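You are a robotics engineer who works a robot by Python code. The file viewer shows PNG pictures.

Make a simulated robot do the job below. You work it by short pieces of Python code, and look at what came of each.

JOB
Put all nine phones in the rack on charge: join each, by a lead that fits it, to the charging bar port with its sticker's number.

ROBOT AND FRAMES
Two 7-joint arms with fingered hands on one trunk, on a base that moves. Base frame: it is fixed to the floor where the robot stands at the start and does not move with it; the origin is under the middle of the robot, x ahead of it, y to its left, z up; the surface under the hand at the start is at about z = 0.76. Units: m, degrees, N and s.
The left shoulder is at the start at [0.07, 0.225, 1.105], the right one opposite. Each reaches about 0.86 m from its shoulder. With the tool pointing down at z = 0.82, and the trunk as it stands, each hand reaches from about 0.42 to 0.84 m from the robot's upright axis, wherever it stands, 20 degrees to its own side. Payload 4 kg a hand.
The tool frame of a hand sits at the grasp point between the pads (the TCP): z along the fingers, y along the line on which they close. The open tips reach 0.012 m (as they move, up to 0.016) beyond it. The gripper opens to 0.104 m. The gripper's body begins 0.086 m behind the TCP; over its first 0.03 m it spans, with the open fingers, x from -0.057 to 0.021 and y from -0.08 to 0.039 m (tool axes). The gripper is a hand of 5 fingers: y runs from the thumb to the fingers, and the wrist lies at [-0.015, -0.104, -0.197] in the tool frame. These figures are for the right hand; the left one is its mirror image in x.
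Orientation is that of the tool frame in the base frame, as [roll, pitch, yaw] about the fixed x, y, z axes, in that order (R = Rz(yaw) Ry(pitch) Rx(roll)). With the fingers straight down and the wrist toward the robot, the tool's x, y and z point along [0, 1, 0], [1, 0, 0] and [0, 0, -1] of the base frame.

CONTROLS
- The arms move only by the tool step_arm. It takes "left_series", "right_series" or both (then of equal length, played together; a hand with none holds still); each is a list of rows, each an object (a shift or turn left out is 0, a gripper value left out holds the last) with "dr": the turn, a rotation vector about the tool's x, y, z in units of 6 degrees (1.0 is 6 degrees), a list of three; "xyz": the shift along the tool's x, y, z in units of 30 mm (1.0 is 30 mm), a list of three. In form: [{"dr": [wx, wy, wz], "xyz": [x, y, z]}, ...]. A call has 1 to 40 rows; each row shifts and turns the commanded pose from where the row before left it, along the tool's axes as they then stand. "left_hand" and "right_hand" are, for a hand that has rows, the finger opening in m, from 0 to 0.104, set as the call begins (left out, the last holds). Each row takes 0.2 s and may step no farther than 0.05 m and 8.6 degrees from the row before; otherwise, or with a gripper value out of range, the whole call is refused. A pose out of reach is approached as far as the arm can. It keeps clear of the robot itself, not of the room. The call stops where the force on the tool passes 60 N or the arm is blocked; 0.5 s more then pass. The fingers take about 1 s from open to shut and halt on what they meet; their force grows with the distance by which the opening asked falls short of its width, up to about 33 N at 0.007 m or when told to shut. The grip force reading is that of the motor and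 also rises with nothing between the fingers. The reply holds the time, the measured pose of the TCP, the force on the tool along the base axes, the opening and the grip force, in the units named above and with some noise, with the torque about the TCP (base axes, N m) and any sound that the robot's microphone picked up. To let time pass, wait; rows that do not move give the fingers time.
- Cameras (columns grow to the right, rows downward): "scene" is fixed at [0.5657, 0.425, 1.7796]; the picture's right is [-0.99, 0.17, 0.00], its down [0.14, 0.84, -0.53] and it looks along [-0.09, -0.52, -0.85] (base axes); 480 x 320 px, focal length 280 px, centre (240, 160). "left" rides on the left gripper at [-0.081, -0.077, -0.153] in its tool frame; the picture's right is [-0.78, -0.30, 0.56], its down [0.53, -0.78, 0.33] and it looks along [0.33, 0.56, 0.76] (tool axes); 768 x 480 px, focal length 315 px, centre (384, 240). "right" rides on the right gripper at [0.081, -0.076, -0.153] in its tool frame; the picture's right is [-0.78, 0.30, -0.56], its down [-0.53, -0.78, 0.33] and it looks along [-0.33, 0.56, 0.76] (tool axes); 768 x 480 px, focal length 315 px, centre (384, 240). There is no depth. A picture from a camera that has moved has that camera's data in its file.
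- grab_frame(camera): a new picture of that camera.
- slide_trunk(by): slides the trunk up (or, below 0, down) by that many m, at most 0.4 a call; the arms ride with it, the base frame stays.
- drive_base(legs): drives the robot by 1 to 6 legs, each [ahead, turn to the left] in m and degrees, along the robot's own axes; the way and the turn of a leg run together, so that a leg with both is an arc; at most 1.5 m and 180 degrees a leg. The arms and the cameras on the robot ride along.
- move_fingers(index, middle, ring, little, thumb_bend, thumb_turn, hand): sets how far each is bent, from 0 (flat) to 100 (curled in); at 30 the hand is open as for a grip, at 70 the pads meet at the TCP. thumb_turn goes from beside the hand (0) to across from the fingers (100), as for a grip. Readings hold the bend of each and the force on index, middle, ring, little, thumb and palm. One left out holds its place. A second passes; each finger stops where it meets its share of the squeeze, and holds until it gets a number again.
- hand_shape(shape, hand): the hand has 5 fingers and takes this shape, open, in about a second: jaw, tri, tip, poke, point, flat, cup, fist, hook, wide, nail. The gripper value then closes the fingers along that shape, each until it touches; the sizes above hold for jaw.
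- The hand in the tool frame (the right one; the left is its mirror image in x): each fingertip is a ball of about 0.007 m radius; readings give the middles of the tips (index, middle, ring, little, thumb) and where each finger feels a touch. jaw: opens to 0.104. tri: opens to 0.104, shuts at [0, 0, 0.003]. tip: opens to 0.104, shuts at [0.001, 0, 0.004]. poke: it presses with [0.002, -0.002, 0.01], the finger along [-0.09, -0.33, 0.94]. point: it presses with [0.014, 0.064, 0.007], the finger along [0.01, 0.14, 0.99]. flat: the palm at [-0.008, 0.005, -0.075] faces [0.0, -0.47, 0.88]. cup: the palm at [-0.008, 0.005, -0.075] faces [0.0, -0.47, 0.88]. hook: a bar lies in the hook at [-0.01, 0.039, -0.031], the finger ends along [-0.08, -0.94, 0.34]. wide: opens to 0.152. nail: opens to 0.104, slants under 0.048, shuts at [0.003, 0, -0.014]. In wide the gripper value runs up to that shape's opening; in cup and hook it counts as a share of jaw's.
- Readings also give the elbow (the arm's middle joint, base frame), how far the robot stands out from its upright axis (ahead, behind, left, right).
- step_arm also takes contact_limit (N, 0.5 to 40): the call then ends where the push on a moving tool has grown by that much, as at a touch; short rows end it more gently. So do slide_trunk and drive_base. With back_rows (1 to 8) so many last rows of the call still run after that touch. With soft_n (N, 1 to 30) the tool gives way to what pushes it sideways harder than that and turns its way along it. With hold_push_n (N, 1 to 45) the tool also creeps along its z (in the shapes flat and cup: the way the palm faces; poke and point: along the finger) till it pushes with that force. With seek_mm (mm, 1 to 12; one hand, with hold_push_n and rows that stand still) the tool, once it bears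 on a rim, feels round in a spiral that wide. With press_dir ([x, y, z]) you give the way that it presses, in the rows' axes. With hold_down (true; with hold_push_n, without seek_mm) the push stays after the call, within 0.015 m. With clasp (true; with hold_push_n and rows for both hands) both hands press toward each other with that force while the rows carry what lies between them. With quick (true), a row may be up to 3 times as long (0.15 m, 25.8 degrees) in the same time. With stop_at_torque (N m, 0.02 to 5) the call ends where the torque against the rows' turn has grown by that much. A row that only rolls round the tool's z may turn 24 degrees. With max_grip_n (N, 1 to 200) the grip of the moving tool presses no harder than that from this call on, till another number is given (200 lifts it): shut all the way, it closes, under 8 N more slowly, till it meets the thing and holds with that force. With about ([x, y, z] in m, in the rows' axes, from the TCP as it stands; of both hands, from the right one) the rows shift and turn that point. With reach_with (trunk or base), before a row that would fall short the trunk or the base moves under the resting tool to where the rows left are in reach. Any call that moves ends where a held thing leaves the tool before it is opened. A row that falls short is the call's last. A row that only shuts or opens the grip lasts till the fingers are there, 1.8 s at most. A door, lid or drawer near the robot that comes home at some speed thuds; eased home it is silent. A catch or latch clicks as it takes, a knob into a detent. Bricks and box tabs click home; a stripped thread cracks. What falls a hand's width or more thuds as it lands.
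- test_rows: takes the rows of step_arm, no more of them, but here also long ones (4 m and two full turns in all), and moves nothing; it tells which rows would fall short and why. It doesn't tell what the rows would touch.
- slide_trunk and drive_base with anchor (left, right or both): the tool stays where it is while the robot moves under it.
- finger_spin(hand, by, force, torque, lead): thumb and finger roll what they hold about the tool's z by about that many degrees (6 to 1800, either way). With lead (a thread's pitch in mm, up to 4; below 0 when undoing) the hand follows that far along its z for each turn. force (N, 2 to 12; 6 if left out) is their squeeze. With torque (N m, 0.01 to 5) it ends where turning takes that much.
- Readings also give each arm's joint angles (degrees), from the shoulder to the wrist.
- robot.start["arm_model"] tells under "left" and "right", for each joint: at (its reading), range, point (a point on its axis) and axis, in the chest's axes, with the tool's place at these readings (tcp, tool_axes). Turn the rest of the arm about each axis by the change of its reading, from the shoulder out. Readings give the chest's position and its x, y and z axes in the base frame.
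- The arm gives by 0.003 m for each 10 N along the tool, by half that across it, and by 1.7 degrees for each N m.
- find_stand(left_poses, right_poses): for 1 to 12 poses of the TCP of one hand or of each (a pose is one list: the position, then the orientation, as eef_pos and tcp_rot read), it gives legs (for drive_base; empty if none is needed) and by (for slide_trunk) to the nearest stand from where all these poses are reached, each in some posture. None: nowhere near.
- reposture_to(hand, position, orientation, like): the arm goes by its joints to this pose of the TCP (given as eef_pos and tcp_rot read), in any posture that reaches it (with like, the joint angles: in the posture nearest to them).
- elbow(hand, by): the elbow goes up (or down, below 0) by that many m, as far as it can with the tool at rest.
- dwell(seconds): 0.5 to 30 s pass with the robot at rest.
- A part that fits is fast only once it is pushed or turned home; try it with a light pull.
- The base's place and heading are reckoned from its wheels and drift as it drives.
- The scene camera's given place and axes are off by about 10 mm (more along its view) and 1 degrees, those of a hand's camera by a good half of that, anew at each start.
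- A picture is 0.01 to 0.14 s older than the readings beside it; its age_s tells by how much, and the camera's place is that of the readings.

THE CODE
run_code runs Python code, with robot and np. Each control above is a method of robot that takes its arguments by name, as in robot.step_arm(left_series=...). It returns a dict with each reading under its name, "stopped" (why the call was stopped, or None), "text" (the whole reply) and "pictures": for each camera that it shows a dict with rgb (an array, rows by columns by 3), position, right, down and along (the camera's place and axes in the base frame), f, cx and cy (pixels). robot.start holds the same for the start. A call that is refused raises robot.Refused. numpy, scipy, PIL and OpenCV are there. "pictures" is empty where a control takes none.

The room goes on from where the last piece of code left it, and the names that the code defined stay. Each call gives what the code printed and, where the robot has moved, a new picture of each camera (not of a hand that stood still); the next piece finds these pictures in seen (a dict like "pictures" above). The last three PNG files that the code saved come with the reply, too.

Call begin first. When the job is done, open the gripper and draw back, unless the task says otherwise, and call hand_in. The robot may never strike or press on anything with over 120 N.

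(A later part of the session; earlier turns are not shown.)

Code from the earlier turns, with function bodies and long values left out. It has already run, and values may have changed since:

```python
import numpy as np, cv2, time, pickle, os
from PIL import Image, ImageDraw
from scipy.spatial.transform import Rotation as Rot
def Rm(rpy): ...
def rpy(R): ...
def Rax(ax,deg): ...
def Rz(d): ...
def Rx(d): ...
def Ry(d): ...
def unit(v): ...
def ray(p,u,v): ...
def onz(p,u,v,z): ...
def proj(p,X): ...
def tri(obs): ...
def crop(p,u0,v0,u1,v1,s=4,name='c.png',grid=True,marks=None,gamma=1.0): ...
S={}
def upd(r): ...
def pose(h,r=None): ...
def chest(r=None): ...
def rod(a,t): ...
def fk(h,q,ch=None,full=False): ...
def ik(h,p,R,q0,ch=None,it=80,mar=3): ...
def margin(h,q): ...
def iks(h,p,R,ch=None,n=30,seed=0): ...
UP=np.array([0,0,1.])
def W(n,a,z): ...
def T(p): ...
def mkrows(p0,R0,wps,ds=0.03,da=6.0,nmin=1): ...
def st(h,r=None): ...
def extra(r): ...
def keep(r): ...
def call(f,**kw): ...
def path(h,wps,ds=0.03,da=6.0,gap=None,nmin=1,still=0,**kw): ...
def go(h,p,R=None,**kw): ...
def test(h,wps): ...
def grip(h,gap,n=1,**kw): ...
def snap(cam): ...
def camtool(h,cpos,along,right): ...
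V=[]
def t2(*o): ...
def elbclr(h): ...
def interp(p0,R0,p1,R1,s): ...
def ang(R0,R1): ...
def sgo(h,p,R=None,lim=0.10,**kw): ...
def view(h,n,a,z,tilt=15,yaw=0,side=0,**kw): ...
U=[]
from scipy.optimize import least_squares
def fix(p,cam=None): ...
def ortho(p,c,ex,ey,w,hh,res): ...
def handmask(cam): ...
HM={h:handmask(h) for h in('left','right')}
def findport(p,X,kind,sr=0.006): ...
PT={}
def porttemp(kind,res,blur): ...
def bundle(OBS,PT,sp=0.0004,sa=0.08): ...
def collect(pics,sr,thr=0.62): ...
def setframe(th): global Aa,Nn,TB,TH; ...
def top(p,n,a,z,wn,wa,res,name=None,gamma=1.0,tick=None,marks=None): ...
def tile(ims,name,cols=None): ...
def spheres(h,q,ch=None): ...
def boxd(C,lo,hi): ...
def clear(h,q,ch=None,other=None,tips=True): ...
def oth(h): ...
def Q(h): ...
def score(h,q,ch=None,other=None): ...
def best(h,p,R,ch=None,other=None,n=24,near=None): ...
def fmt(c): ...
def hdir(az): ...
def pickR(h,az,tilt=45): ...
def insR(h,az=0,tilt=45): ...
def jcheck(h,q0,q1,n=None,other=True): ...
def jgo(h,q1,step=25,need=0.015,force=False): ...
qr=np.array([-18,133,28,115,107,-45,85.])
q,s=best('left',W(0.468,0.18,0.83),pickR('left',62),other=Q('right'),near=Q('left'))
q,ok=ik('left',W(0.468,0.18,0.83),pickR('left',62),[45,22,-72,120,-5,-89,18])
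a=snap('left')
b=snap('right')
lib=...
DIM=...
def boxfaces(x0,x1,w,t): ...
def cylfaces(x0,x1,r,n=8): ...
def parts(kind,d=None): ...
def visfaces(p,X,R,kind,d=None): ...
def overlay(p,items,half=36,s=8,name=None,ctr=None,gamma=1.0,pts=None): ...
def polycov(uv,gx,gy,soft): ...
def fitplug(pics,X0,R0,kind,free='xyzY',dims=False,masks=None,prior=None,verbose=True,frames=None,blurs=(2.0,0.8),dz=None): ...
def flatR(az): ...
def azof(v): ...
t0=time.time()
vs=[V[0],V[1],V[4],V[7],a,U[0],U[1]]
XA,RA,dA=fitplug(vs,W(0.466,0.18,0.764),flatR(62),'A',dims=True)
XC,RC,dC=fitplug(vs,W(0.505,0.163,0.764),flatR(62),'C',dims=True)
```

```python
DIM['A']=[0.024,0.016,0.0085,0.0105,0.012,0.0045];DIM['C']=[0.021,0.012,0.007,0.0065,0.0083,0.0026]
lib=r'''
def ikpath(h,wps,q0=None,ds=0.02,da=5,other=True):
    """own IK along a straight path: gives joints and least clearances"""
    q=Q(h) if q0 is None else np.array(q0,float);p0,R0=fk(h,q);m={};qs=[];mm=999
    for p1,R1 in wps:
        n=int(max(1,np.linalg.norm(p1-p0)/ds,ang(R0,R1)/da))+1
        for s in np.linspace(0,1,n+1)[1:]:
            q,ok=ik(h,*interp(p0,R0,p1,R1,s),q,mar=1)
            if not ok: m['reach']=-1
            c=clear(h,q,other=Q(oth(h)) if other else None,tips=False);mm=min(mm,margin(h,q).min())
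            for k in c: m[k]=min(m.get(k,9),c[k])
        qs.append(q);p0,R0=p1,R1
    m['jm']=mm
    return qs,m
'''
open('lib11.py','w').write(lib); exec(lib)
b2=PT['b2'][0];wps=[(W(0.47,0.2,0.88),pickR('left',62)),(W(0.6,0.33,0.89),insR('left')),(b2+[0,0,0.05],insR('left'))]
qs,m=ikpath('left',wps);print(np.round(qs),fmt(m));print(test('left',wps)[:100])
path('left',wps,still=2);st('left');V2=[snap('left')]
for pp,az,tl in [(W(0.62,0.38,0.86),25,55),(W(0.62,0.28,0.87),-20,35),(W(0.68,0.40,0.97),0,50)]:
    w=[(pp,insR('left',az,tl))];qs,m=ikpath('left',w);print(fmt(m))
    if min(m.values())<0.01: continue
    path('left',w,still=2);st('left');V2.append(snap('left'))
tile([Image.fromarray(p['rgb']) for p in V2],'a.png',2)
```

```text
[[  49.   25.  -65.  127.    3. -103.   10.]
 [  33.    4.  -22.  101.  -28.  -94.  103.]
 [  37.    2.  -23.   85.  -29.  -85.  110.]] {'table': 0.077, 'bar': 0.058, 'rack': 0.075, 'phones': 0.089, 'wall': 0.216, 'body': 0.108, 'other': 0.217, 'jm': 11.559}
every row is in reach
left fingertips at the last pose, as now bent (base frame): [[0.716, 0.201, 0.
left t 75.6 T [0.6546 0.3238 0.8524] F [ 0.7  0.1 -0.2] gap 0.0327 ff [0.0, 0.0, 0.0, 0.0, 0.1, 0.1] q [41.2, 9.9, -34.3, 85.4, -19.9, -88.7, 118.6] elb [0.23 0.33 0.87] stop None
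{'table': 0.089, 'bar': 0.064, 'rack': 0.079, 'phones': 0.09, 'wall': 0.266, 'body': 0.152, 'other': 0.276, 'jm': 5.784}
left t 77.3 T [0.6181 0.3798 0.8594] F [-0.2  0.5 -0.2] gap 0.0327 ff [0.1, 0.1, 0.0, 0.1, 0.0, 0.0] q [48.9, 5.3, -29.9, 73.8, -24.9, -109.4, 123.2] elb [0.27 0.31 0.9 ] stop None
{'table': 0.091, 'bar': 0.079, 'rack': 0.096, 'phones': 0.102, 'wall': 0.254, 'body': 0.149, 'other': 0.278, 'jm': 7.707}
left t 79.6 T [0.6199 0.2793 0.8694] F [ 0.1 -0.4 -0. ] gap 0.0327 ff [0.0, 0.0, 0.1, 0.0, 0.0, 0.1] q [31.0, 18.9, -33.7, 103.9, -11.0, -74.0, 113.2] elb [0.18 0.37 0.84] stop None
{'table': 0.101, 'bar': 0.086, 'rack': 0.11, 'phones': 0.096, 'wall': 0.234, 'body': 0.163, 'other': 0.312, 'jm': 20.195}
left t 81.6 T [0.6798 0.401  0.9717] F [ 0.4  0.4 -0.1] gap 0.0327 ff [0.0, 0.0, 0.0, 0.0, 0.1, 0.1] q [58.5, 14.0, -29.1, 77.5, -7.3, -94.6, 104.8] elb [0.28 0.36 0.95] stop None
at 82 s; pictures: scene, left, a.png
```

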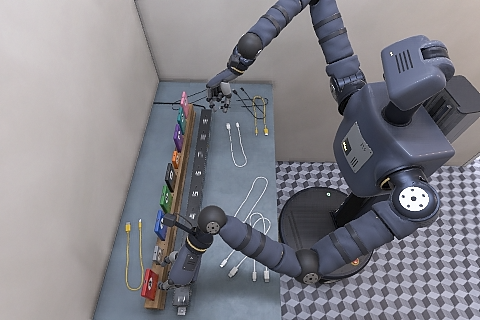

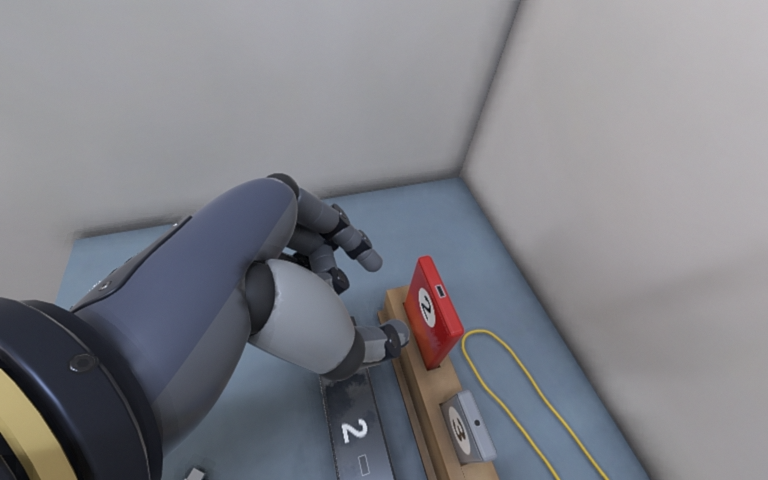

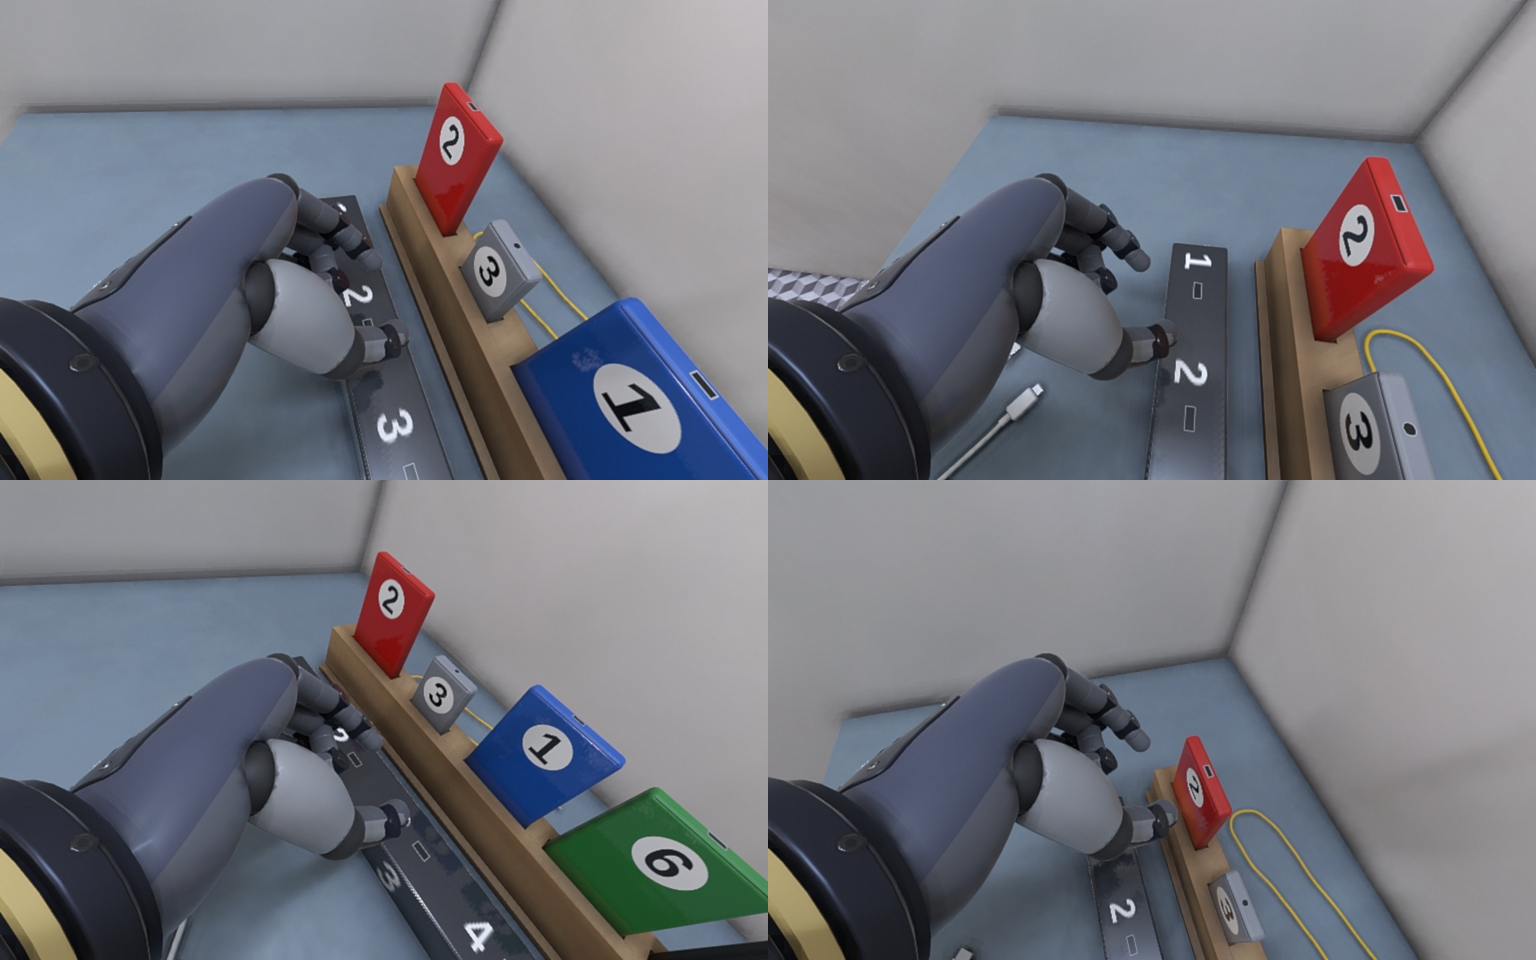

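```python
for n in PT:
    if n[0]=='p' and PT[n][1]!='J': pass
O2=collect(V2,0.005,0.55)
for o in O2: print(o[0]['id'],o[1],round(o[3],2),(o[2]-proj(fix(o[0]),PT[o[1]][0])).round(1))
OBS=collect(V+U,0.003)+O2;cam,X,r,D=bundle(OBS,PT);CAM=cam
for n in X: PT[n]=(X[n],PT[n][1])
print(r[-len(O2):].round(2).tolist())
for n in PT: print(n,T(PT[n][0]))
tile([top(V2[0],*T(PT['p1'][0]),0.02,0.03,0.00006),top(V2[1],*T(PT['p2'][0]),0.02,0.03,0.00006),top(V2[1],*T(PT['p3'][0]),0.02,0.03,0.00006),top(V2[1],*T(PT['b2'][0]),0.02,0.03,0.00006),top(V2[2],*T(PT['b3'][0]),0.02,0.03,0.00006),crop(V2[1],245,380,290,412,10,None)],'a.png',3)
```

```text
20 p2 0.81 [1.9 1.1]
20 p3 0.61 [2.2 1. ]
20 p1 0.91 [4.5 1.9]
21 b1 0.94 [-1.1  1. ]
21 p2 0.9 [-2.5  3.4]
21 b2 0.93 [-1.3  1.2]
21 p3 0.64 [-3.5  1.6]
22 p3 0.63 [-1.2  1.7]
22 b3 0.95 [-1.1  2. ]
22 p1 0.66 [-1.6  1.7]
22 p6 0.75 [-1.   2.4]
23 p2 0.89 [0.8 1.2]
23 b2 0.85 [0.5 2.1]
23 p3 0.62 [1.1 2. ]
rms px 0.07159624802521364 med 0.03757657129688141
cam [-0.0041 -0.0061  0.0005 -0.0048 -0.0094  0.0022  0.0026  0.0028  0.0021  0.0007 -0.0024 -0.0083 -0.      0.    ] 
sd [0.0008 0.0006 0.0008 0.0012 0.001  0.0012 0.0007 0.0007 0.0011 0.0017 0.0013 0.0014 0.0001 0.0001]
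D [0.0004 0.0003 0.0004 0.0008 0.0004 0.0005]
[[-0.01, -0.05], [-0.04, 0.08], [-0.02, -0.01], [0.04, 0.1], [-0.06, -0.09], [0.01, -0.05], [0.06, 0.07], [-0.0, -0.01], [-0.04, -0.05], [0.19, 0.08], [-0.02, -0.05], [0.04, 0.1], [0.02, -0.04], [-0.11, -0.05]]
b1 [0.6538 0.415  0.7996]
p2 [0.7391 0.4149 0.9173]
b2 [0.6536 0.323  0.7995]
p3 [0.7389 0.3228 0.8793]
b3 [0.6537 0.231  0.7994]
p1 [0.7387 0.2307 0.9175]
b4 [0.6535 0.1389 0.7994]
p6 [0.7386 0.1386 0.9174]
b5 [0.6534 0.0468 0.7994]
p4 [0.7385 0.0466 0.9174]
b6 [ 0.6534 -0.0452  0.7994]
p5 [ 0.7384 -0.0454  0.8794]
b7 [ 0.6532 -0.1372  0.7995]
p8 [ 0.7382 -0.1375  0.9174]
b8 [ 0.6532 -0.2292  0.7993]
p9 [ 0.7381 -0.2293  0.9177]
b9 [ 0.6531 -0.3214  0.7992]
p7 [ 0.7379 -0.3211  0.9178]
at 82 s; pictures: a.png
```

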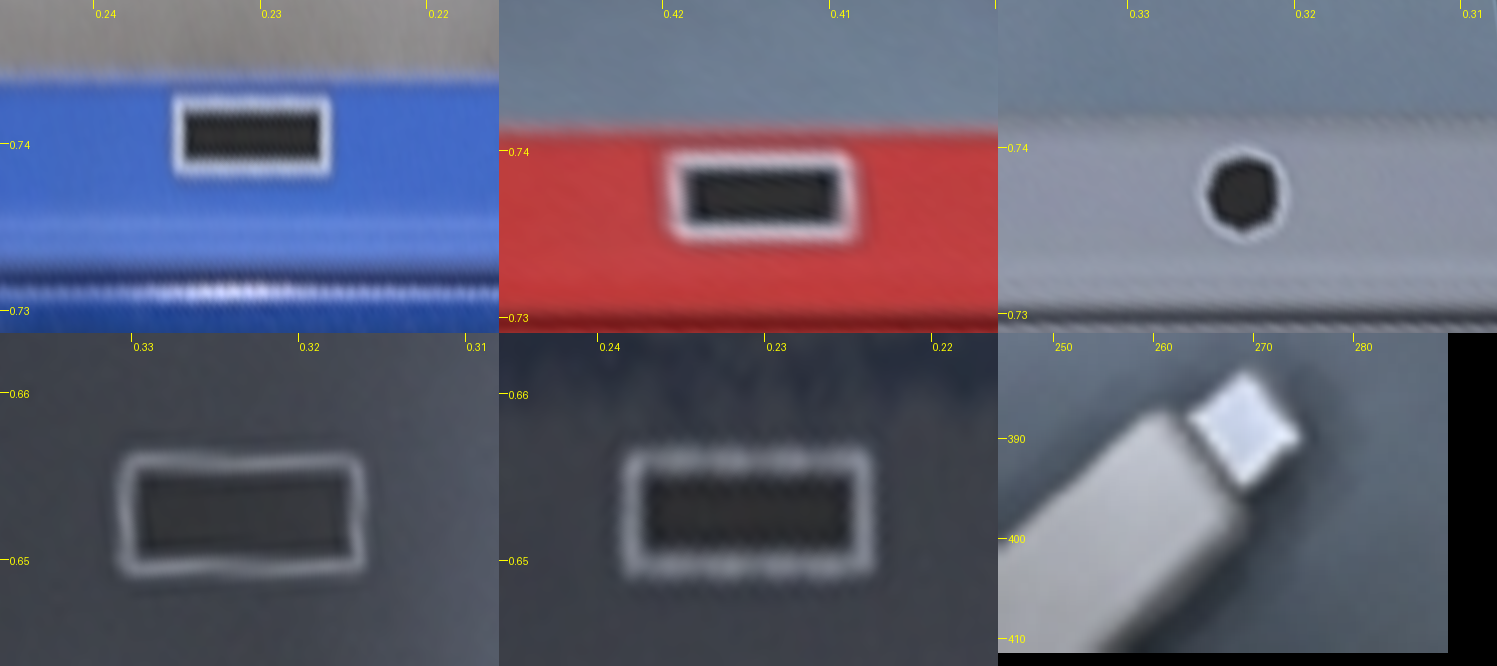

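```python
XA,RA=fitplug([V[0],V[1],V[4],V[7],a,U[0],U[1]],XA,RA,'A');print(T(XA),azof(RA[:,0]))
lib=r'''
ZT=0.7595
def pinch(h):
    f=np.array(S[h+'_fingertips']);return (f[0]+f[4])/2
def tipsw(h):
    p,R=pose(h);f=np.array(S[h+'_fingertips']);return p+f[[0,4]]@R.T
PC={'left':np.array([0.0005,-0.0005,0.003]),'right':np.array([-0.0005,-0.0005,0.003])}
def cpath(h,wps,need=0.008,jm=1.5,**kw):
    qs,m=ikpath(h,wps);c0=clear(h,Q(h),other=Q(oth(h)),tips=False)
    bad={k:v for k,v in m.items() if k!='jm' and v<min(need,c0.get(k,1)-0.002)}
    t=test(h,wps)
    if {k for k in bad if k!='reach'} or not t.startswith('every'): raise RuntimeError('%s %s'%(fmt(m),t[:300]))
    return path(h,wps,**kw)
'''
open('lib12.py','w').write(lib); exec(lib)
Rg=pickR('left',azof(RA[:,0]));G=np.array([XA[0],XA[1],ZT+0.007])-Rg@PC['left']
cpath('left',[(W(0.58,0.33,0.95),insR('left')),(G+[0,0,0.09],Rg),(G+[0,0,0.02],Rg)],gap=0.03,still=2);st('left')
a=snap('left');X2,R2=fitplug([a],XA,RA,'A','xyY',masks=[HM['left']*0]);print(T(X2))
overlay(a,[(XA,RA,'A')],70,6,'a.png',pts=tipsw('left'))
```

```text
fit A {'x': -0.3, 'y': -0.4, 'z': -3.4, 'Y': 0.2} rms 12.9 
[0.4657 0.183  0.7633] 62.723752837187604
left t 88.3 T [0.4671 0.1823 0.7854] F [ 0.4 -0.1 -0.3] gap 0.0298 ff [0.0, 0.0, 0.0, 0.1, 0.1, 0.0] q [54.3, 26.9, -87.2, 119.2, -0.6, -95.4, 30.5] elb [0.24 0.42 0.93] stop None
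fit A {'x': -1.4, 'y': 0.6, 'Y': 5.6} rms 20.1 
[0.4645 0.1821 0.7633]
at 88 s; pictures: scene, left, a.png
```

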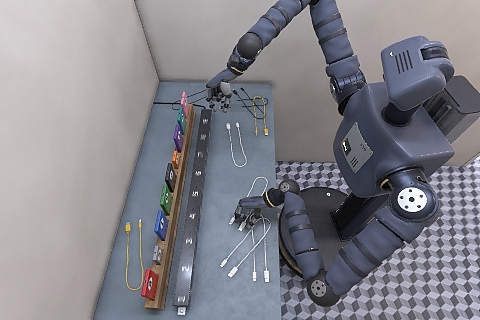

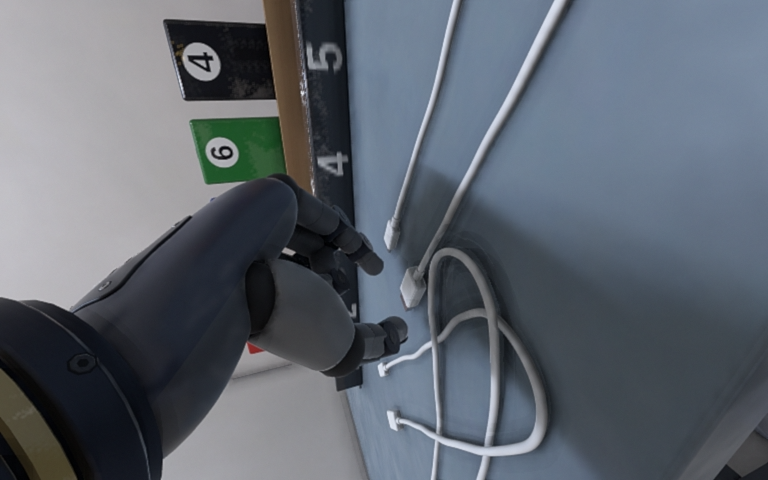

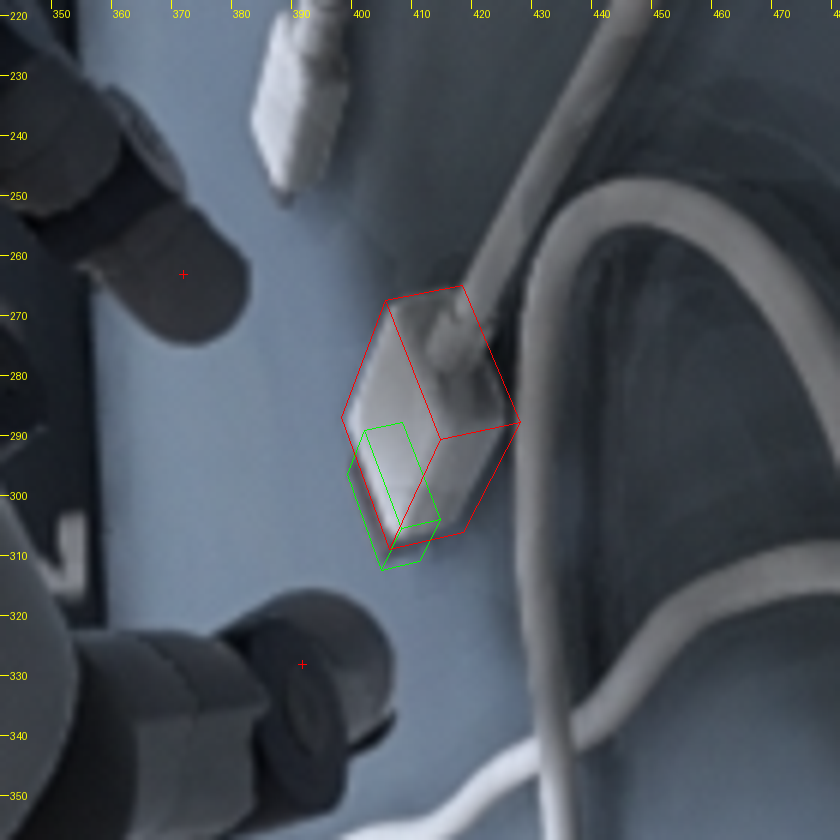

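```python
VERB=True
grip('left',0.026,3)
r=go('left',G+[0,0,0.004],Rg,still=2);st('left');print(T(tipsw('left')))
r=go('left',G-[0,0,0.004],Rg,ds=0.001,contact_limit=2);st('left');print(T(tipsw('left')))
a=snap('left');i1=overlay(a,[(XA,RA,'A')],60,6,None,pts=tipsw('left'))
r=grip('left',0.0,3,max_grip_n=12);st('left');print(T(tipsw('left')),S['left_fingertips'])
a=snap('left');i2=overlay(a,[(XA,RA,'A')],60,6,None,pts=tipsw('left'))
tile([i1,i2],'a.png');print(r['text'])
```

```text
> left joints allow a turn about the tool's z of: [230.0, -90.0]
  > left joints allow a turn about the tool's z of: [220.0, -100.0]
left t 90.0 T [0.4633 0.1792 0.7729] F [ 0.2 -0.   0.2] gap 0.024 ff [0.0, 0.0, 0.1, 0.1, 0.1, 0.0] q [53.0, 26.6, -87.9, 118.1, -1.6, -94.5, 31.1] elb [0.23 0.41 0.92] stop None
[[0.4829 0.1728 0.7697]
 [0.446  0.1903 0.7708]]
  > left joints allow a turn about the tool's z of: [230.0, -100.0]
stopped in row 5 (left hand): the force on the tool changed by as much as was asked; the commanded pose now lies on the row's line, as far along as the tool got
left t 91.5 T [0.4629 0.1802 0.7714] F [ 0.1 -0.8  0.9] gap 0.0241 ff [0.6, 0.0, 0.1, 0.0, 0.2, 0.1] q [52.8, 26.7, -88.0, 117.9, -1.8, -94.2, 31.2] elb [0.23 0.41 0.92] stop stopped in row 5 (left hand): the force on the tool changed by as much as was asked; the commanded pose now lies on the row's line, as far along as the tool got
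[[0.4825 0.1738 0.7682]
 [0.4456 0.1914 0.7693]]
  > left joints allow a turn about the tool's z of: [230.0, -100.0]
left t 92.6 T [0.4631 0.18   0.7718] F [ 0.5 -0.1  1.2] gap 0.0105 ff [8.9, 0.0, 0.1, 0.0, 7.5, 0.0] q [52.9, 26.6, -88.0, 117.9, -1.8, -94.2, 31.2] elb [0.23 0.41 0.92] stop None
[[0.4753 0.1764 0.7681]
 [0.4531 0.1878 0.7696]] [[-0.0009, 0.0125, 0.0043], [0.0077, -0.0038, -0.0492], [0.0251, -0.0065, -0.0578], [0.0356, -0.0081, -0.0639], [0.0001, -0.0125, 0.0032]]
time_s: 92.6
left_eef_pos: [0.4908, 0.0776, 0.7718]
left_tcp_rot: [-179.9, -45.0, 50.4]
left_ft_force: [0.2, 0.0, 1.6]
left_mean force: [0.47, -0.25, 1.22]
left_moment: [0.01, -0.03, 0.01]
left_finger_gap: 0.0105
left_grip_force: 5.2
left_shape: tip
left_bend: [65.0, 94.0, 97.0, 98.0, 66.0, 100.0]
left_finger forces: [8.9, 0.0, 0.1, 0.0, 7.5, 0.0]
left_fingertips: [[-0.0009, 0.0125, 0.0043], [0.0077, -0.0038, -0.0492], [0.0251, -0.0065, -0.0578], [0.0356, -0.0081, -0.0639], [0.0001, -0.0125, 0.0032]]
left_touch: [[-0.0009, 0.009, 0.0049], -, -, -, [-0.0006, -0.0079, 0.0044]]
left_joint angles: [52.9, 26.6, -88.0, 117.9, -1.8, -94.2, 31.2]
left_elbow: [0.3132, 0.3549, 0.921]
right_eef_pos: [0.5198, -0.2234, 1.0786]
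right_tcp_rot: [-169.7, -26.7, 60.5]
right_ft_force: [0.2, -0.5, 0.9]
right_mean force: [-0.12, 0.07, -0.22]
right_moment: [0.03, -0.01, 0.02]
right_finger_gap: 0.019
right_grip_force: 0.2
right_shape: tip
right_bend: [62.0, 93.0, 95.0, 96.0, 63.0, 100.0]
right_finger forces: [0.1, 0.0, 0.0, 0.1, 0.0, 0.0]
right_fingertips: [[-0.0005, 0.0174, 0.0039], [-0.0091, -0.0042, -0.0472], [-0.0255, -0.0067, -0.0549], [-0.0365, -0.0083, -0.0621], [0.0, -0.0178, 0.0033]]
right_joint angles: [-17.9, 132.8, 28.0, 115.2, 106.9, -45.0, 85.2]
right_elbow: [0.1581, -0.4584, 1.3218]
left joints allow a turn about the tool's z of: [230.0, -100.0]
trunk travel left (down, up): [-0.6, 0.34]
robot x, y, heading: [-0.0, 0.001, -0.0]
stands out: [0.561, 0.27, 0.415, 0.542]
chest position: [-0.001, -0.0006, 1.1044]
chest axes: [[1.0, 0.0, -0.0001], [0.0, 1.0, 0.0001], [0.0001, -0.0001, 1.0]]
at 93 s; pictures: scene, left, a.png
```

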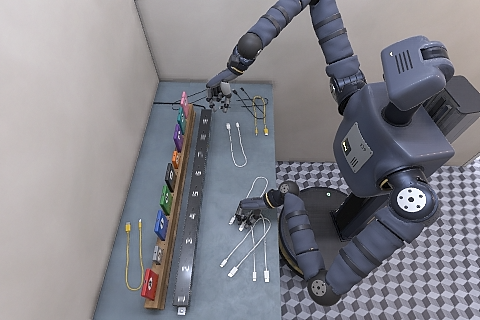

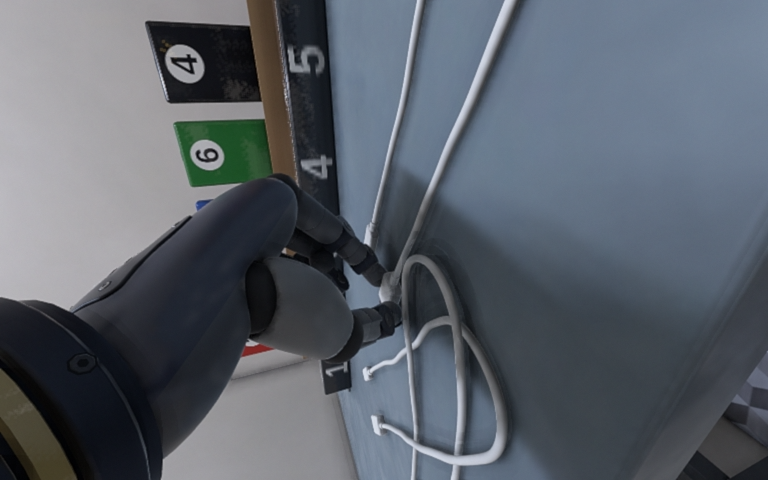

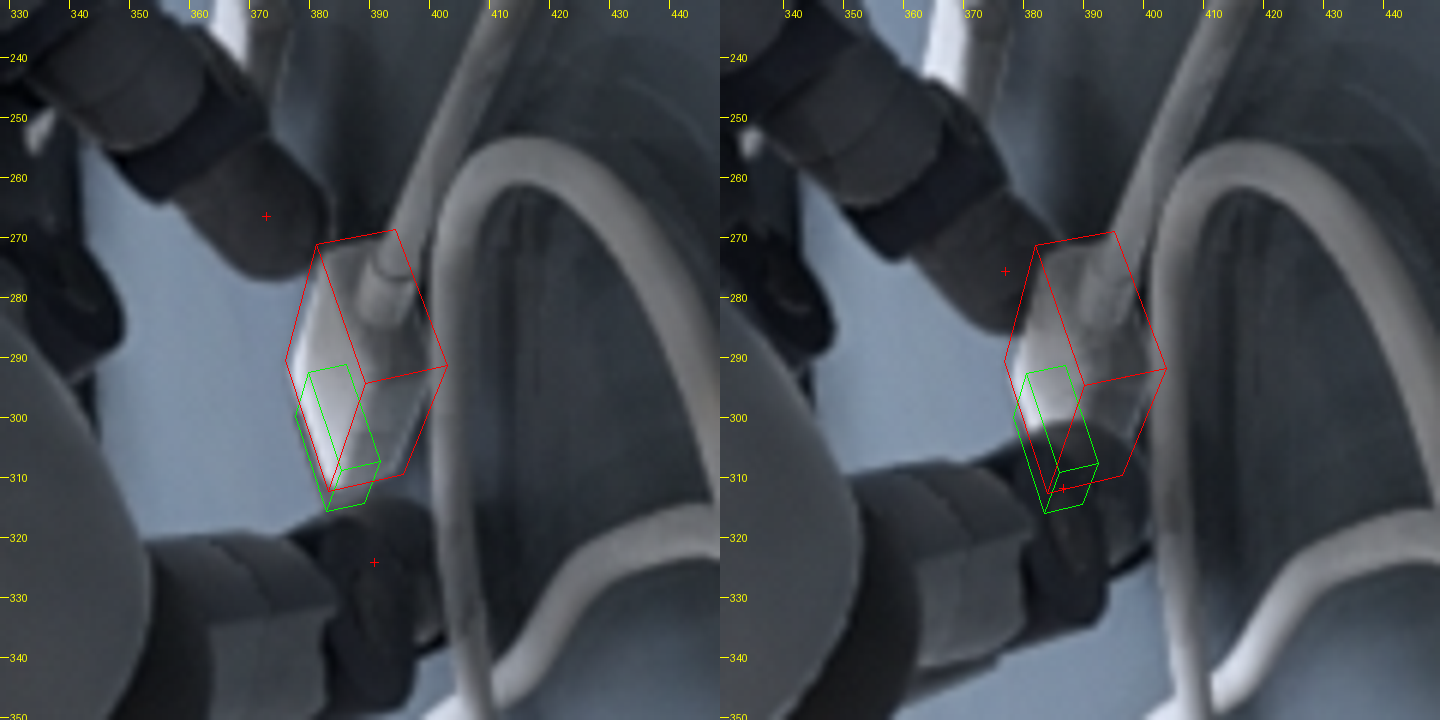

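```python
VERB=False
p,R=pose('left');Xt=R.T@(XA-p);Rt=R.T@RA;print(Xt)
def intool(h,Xt,Rt):
    p,R=pose(h);return p+R@Xt,R@Rt
r=go('left',p+[0,0,0.03],R,ds=0.006,still=2);st('left');print(S['left_fingertips'],S.get('left_touch'))
a=snap('left');i1=overlay(a,[(*intool('left',Xt,Rt),'A')],50,8,'a.png',pts=tipsw('left'))
```

```text
[-0.0033  0.0009  0.0087]
left t 94.3 T [0.4641 0.1806 0.7991] F [-0.3 -0.3  0.2] gap 0.0112 ff [5.0, 0.0, 0.0, 0.0, 4.7, 0.1] q [54.8, 26.6, -85.3, 120.9, 1.3, -97.5, 28.9] elb [0.24 0.42 0.93] stop None
[[-0.001, 0.0134, 0.0044], [0.0077, -0.0025, -0.0581], [0.0243, -0.0055, -0.0639], [0.0369, -0.0051, -0.0698], [0.0001, -0.0125, 0.0032]] [[-0.0017, 0.008, 0.0039], None, None, None, [-0.0008, -0.008, 0.0042]]
at 94 s; pictures: scene, left, a.png
```

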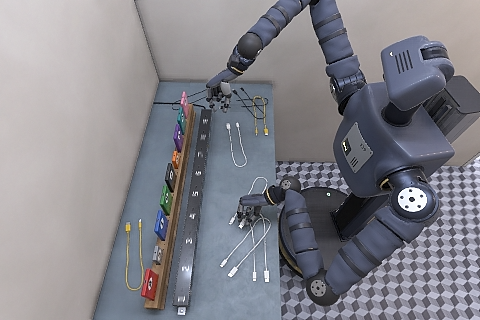

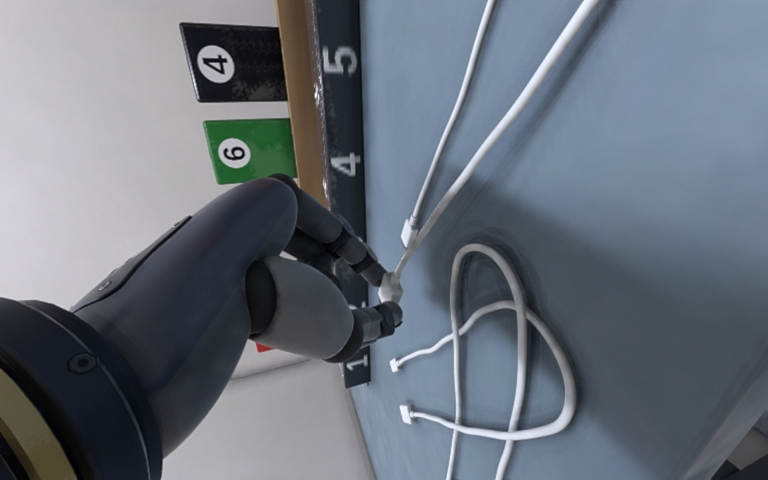

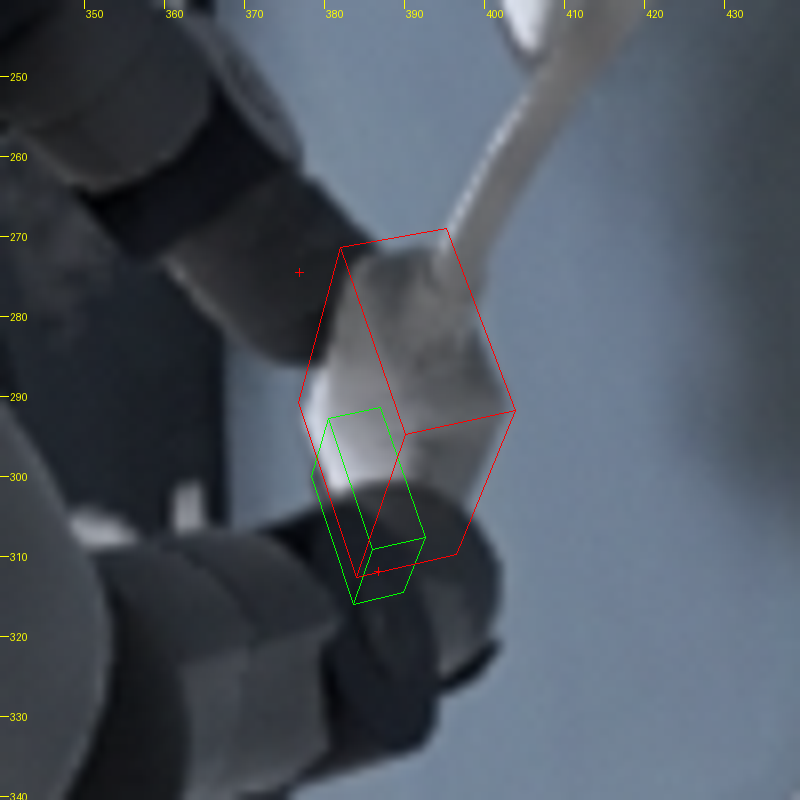

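```python
ims=[]
for g in (20,30,200):
    r=grip('left',0.0,5,max_grip_n=g);st('left');print(S['left_grip_force'],S['left_fingertips'],S.get('left_touch'),extra(r))
    a=snap('left');ims.append(overlay(a,[(*intool('left',Xt,Rt),'A')],40,7,None,pts=tipsw('left')))
tile(ims,'a.png')
```

```text
> left joints allow a turn about the tool's z of: [230.0, -90.0]
stopped in row 4 (left hand): the held thing left the tool; the commanded pose is now the measured one
left t 95.5 T [0.4642 0.1805 0.799 ] F [ 0.2 -0.3 -0. ] gap 0.0002 ff [0.1, 0.1, 0.0, 0.0, 0.1, 0.1] q [54.8, 26.5, -85.3, 120.9, 1.3, -97.5, 28.9] elb [0.23 0.42 0.93] stop stopped in row 4 (left hand): the held thing left the tool; the commanded pose is now the measured one
5.3 [[-0.0015, 0.0075, 0.005], [0.0093, -0.004, -0.0475], [0.0249, -0.0071, -0.0546], [0.0362, -0.0077, -0.0621], [0.0003, -0.0068, 0.0026]] [[-0.0017, 0.008, 0.0039], None, None, None, [-0.0008, -0.008, 0.0042]] left joints allow a turn about the tool's z of: [230.0, -90.0]
stopped in row 4 (left hand): the held thing left the tool; the commanded pose is now the measured one
left t 97.0 T [0.4642 0.1805 0.799 ] F [ 0.2 -0.  -0.2] gap 0.0002 ff [0.1, 0.1, 0.0, 0.0, 0.0, 0.1] q [54.8, 26.5, -85.3, 120.9, 1.3, -97.5, 28.9] elb [0.23 0.42 0.93] stop None
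30.0 [[-0.0048, -0.0119, -0.0028], [0.0082, -0.0021, -0.052], [0.0254, -0.0063, -0.0591], [0.0364, -0.0072, -0.064], [0.0054, 0.0058, -0.0019]] [[-0.0017, 0.008, 0.0039], None, None, None, [-0.0008, -0.008, 0.0042]] left joints allow a turn about the tool's z of: [230.0, -90.0]
left t 98.5 T [0.4642 0.1805 0.799 ] F [-0.3 -0.1 -0.2] gap 0.0002 ff [0.0, 0.0, 0.0, 0.0, 0.0, 0.1] q [54.8, 26.5, -85.3, 120.9, 1.3, -97.5, 28.9] elb [0.23 0.42 0.93] stop None
33.0 [[-0.0039, -0.0085, -0.0004], [0.0092, -0.0022, -0.0504], [0.0241, -0.007, -0.0595], [0.0357, -0.008, -0.065], [0.0065, 0.0034, 0.0001]] [[-0.0017, 0.008, 0.0039], None, None, None, [-0.0008, -0.008, 0.0042]] left joints allow a turn about the tool's z of: [230.0, -90.0]
at 99 s; pictures: scene, left, a.png
```

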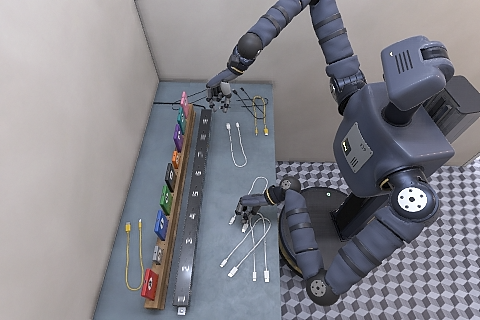

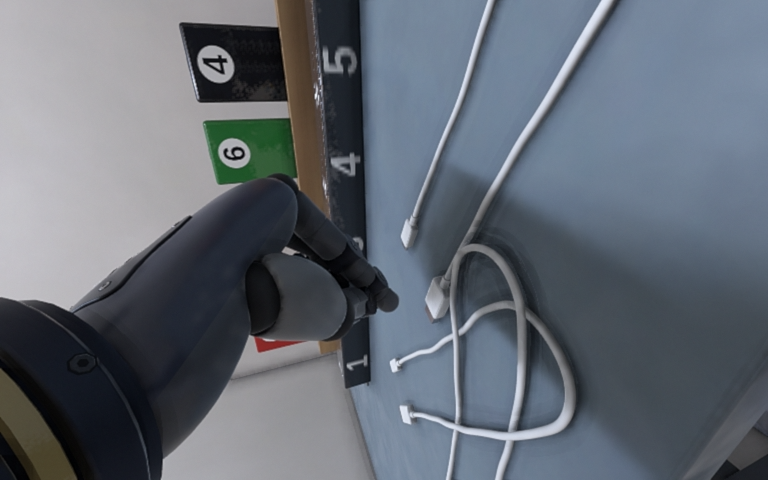

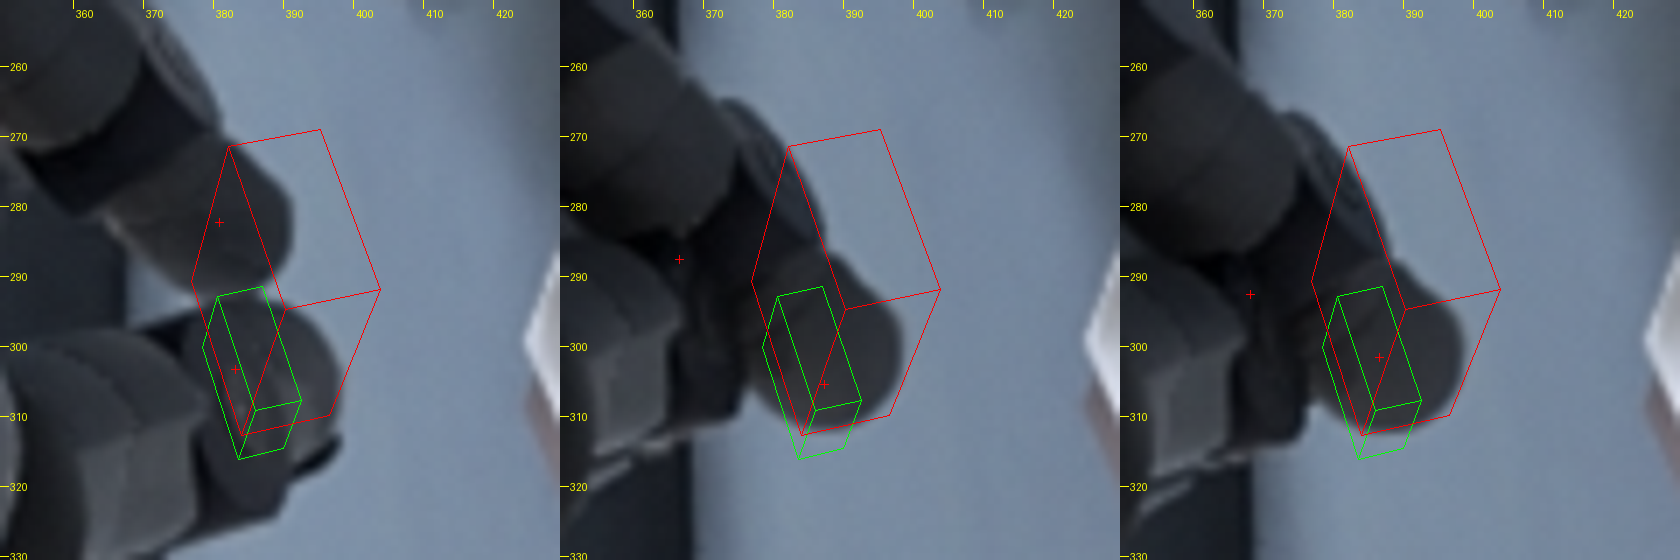

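```python
r=grip('left',0.024,5,max_grip_n=200)
def probe(h,spot,tilt,az=62,F=4):
    R=pickR(h,az,tilt);G=W(spot[0],spot[1],ZT+0.007)-R@pinch(h)
    cpath(h,[(G+[0,0,0.03],R),(G+[0,0,0.006],R)],still=2)
    for dz in (0.002,0,-0.002,-0.004):
        r=go(h,G+[0,0,dz],R,ds=0.002,still=3);f=S[h+'_mean force'][2]
        print(tilt,dz,'z',S[h+'_eef_pos'][2],'tips',((tipsw(h)[:,2]-ZT)*1e3).round(1),'Fz',f,S[h+'_finger forces'],S[h+'_finger_gap'],[t for t in S.get(h+'_touch',[]) if t] if h+'_touch' in r else '')
        if f>F: break
    p=snap(h);go(h,G+[0,0,0.02],R);return p
p,R=pose('left');go('left',p+[0,0,0.02],R)
ps=[probe('left',(0.565,0.22),t) for t in (45,30,0)]
tile([crop(p,340,240,440,350,6,None,gamma=0.6) for p in ps],'a.png')
```

```text
!! off 0.0037 0.1
45 0.002 z 0.7711 tips [8.6 9.5] Fz 0.32 [0.0, 0.0, 0.0, 0.0, 0.3, 0.0] 0.0251 [[-0.0031, -0.0231, 0.012]]
45 0 z 0.7716 tips [ 9.1 11.8] Fz 4.18 [1.7, 0.1, 0.1, 0.1, 2.3, 0.0] 0.0238 [[-0.0036, 0.02, 0.0118], [-0.0022, -0.0233, 0.0122]]
  !! off 0.0032 0.6
30 0.002 z 0.7721 tips [ 9.1 10.5] Fz 1.97 [1.3, 0.0, 0.1, 0.0, 1.1, 0.0] 0.0246 [[-0.0035, 0.0215, 0.012], [-0.0034, -0.0231, 0.0121]]
30 0 z 0.7725 tips [ 9.4 10.4] Fz 4.98 [3.5, 0.0, 0.1, 0.0, 1.7, 0.0] 0.0242 [[-0.0024, 0.0215, 0.0116], [-0.003, -0.0227, 0.0126]]
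  !! off 0.0043 0.5
0 0.002 z 0.7723 tips [8.4 9.5] Fz 1.31 [0.9, 0.0, 0.0, 0.0, 0.5, 0.1] 0.0242 [[-0.0031, 0.0218, 0.0124], [-0.0044, -0.0234, 0.0114]]
0 0 z 0.7722 tips [8.2 9.5] Fz 3.57 [2.9, 0.1, 0.0, 0.0, 0.6, 0.0] 0.0241 [[-0.0028, 0.0213, 0.0122], [-0.0039, -0.0235, 0.0117]]
  !! off 0.0048 0.3
0 -0.002 z 0.7726 tips [9.5 9.8] Fz 9.79 [5.7, 0.0, 0.0, 0.1, 4.3, 0.1] 0.0197 [[-0.0029, 0.0202, 0.0128], [-0.004, -0.0233, 0.013]]
  !! off 0.0064 0.6
at 119 s; pictures: scene, left, a.png
```

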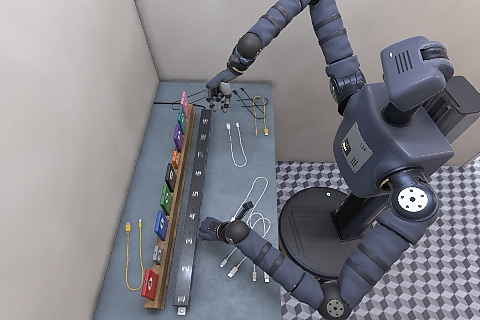

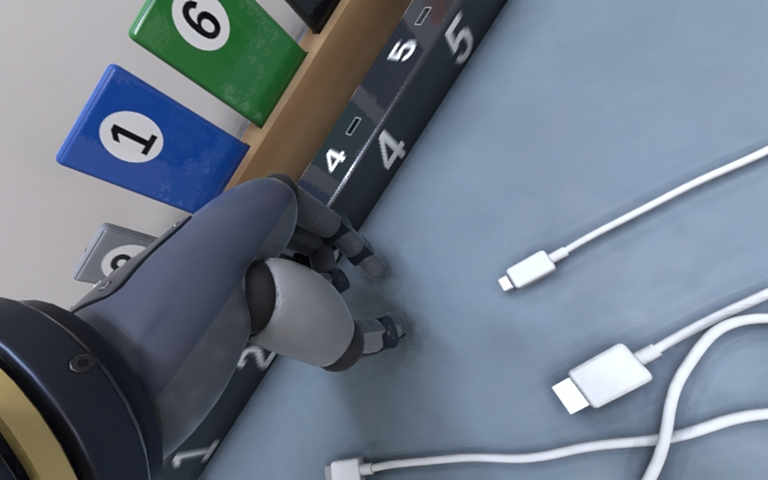

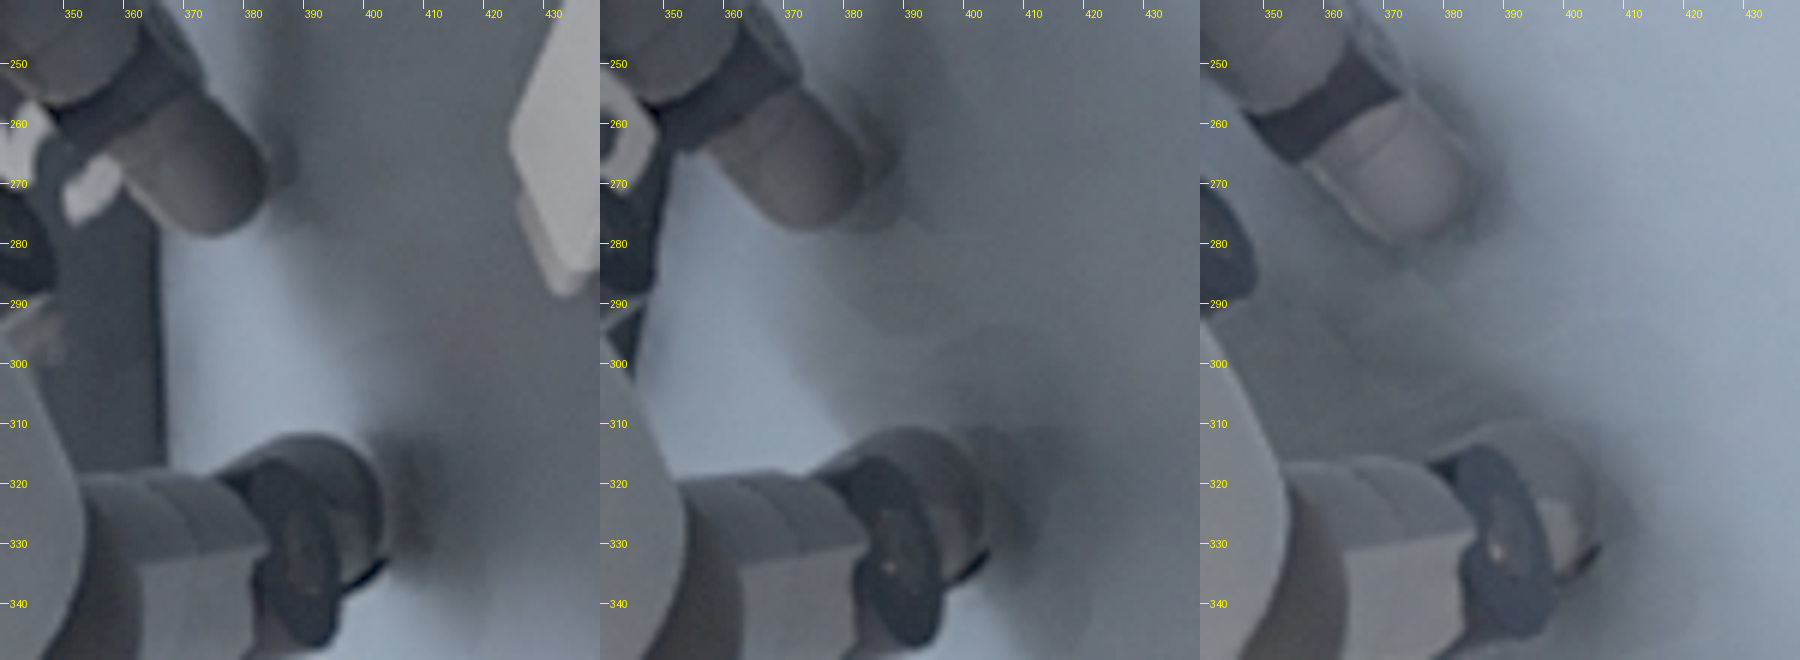

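```python
DIM['A']=[0.024,0.016,0.008,0.0105,0.012,0.0045]
p,R=pose('left');go('left',p+[0,0,0.025],R,still=2);a=snap('left')
print(T(onz(fix(ps[2]),610,375,0.7675)))
lib=r'''
def guess(p,u0,v0,u1,v1,kind):
    """plug pose from two pixels on its top face: middle and a point toward the tip"""
    t=DIM[kind][2];A=onz(fix(p),u0,v0,ZT+t);B=onz(fix(p),u1,v1,ZT+t)
    return A-[0,0,t/2],flatR(azof(B-A))
'''
open('lib13.py','w').write(lib); exec(lib)
g=seen['left'] if False else None
XA,RA=fitplug([a,ps[2]],W(0.462,0.187,ZT+0.004),flatR(62),'A','xyzY',blurs=(4,2,0.8));print(T(XA),azof(RA[:,0]))
tile([overlay(a,[(XA,RA,'A')],60,6),overlay(ps[2],[(XA,RA,'A')],60,6)],'a.png')
call(robot.hand_shape,shape='nail',hand='left');grip('left',0.026,5);print(S['left_fingertips'],S['left_finger_gap'])
```

```text
[0.4562 0.1846 0.7675]
fit A {'x': -3.2, 'y': 5.5, 'z': -2.9, 'Y': 6.6} rms 21.0 
[0.4556 0.1868 0.7606] 68.5705211829185
[[-0.0024, 0.02, -0.0139], [0.0088, -0.0044, -0.0474], [0.025, -0.0071, -0.0553], [0.0352, -0.0072, -0.0612], [-0.0019, -0.0213, -0.0154]] 0.0264
at 124 s; pictures: scene, left, a.png
```

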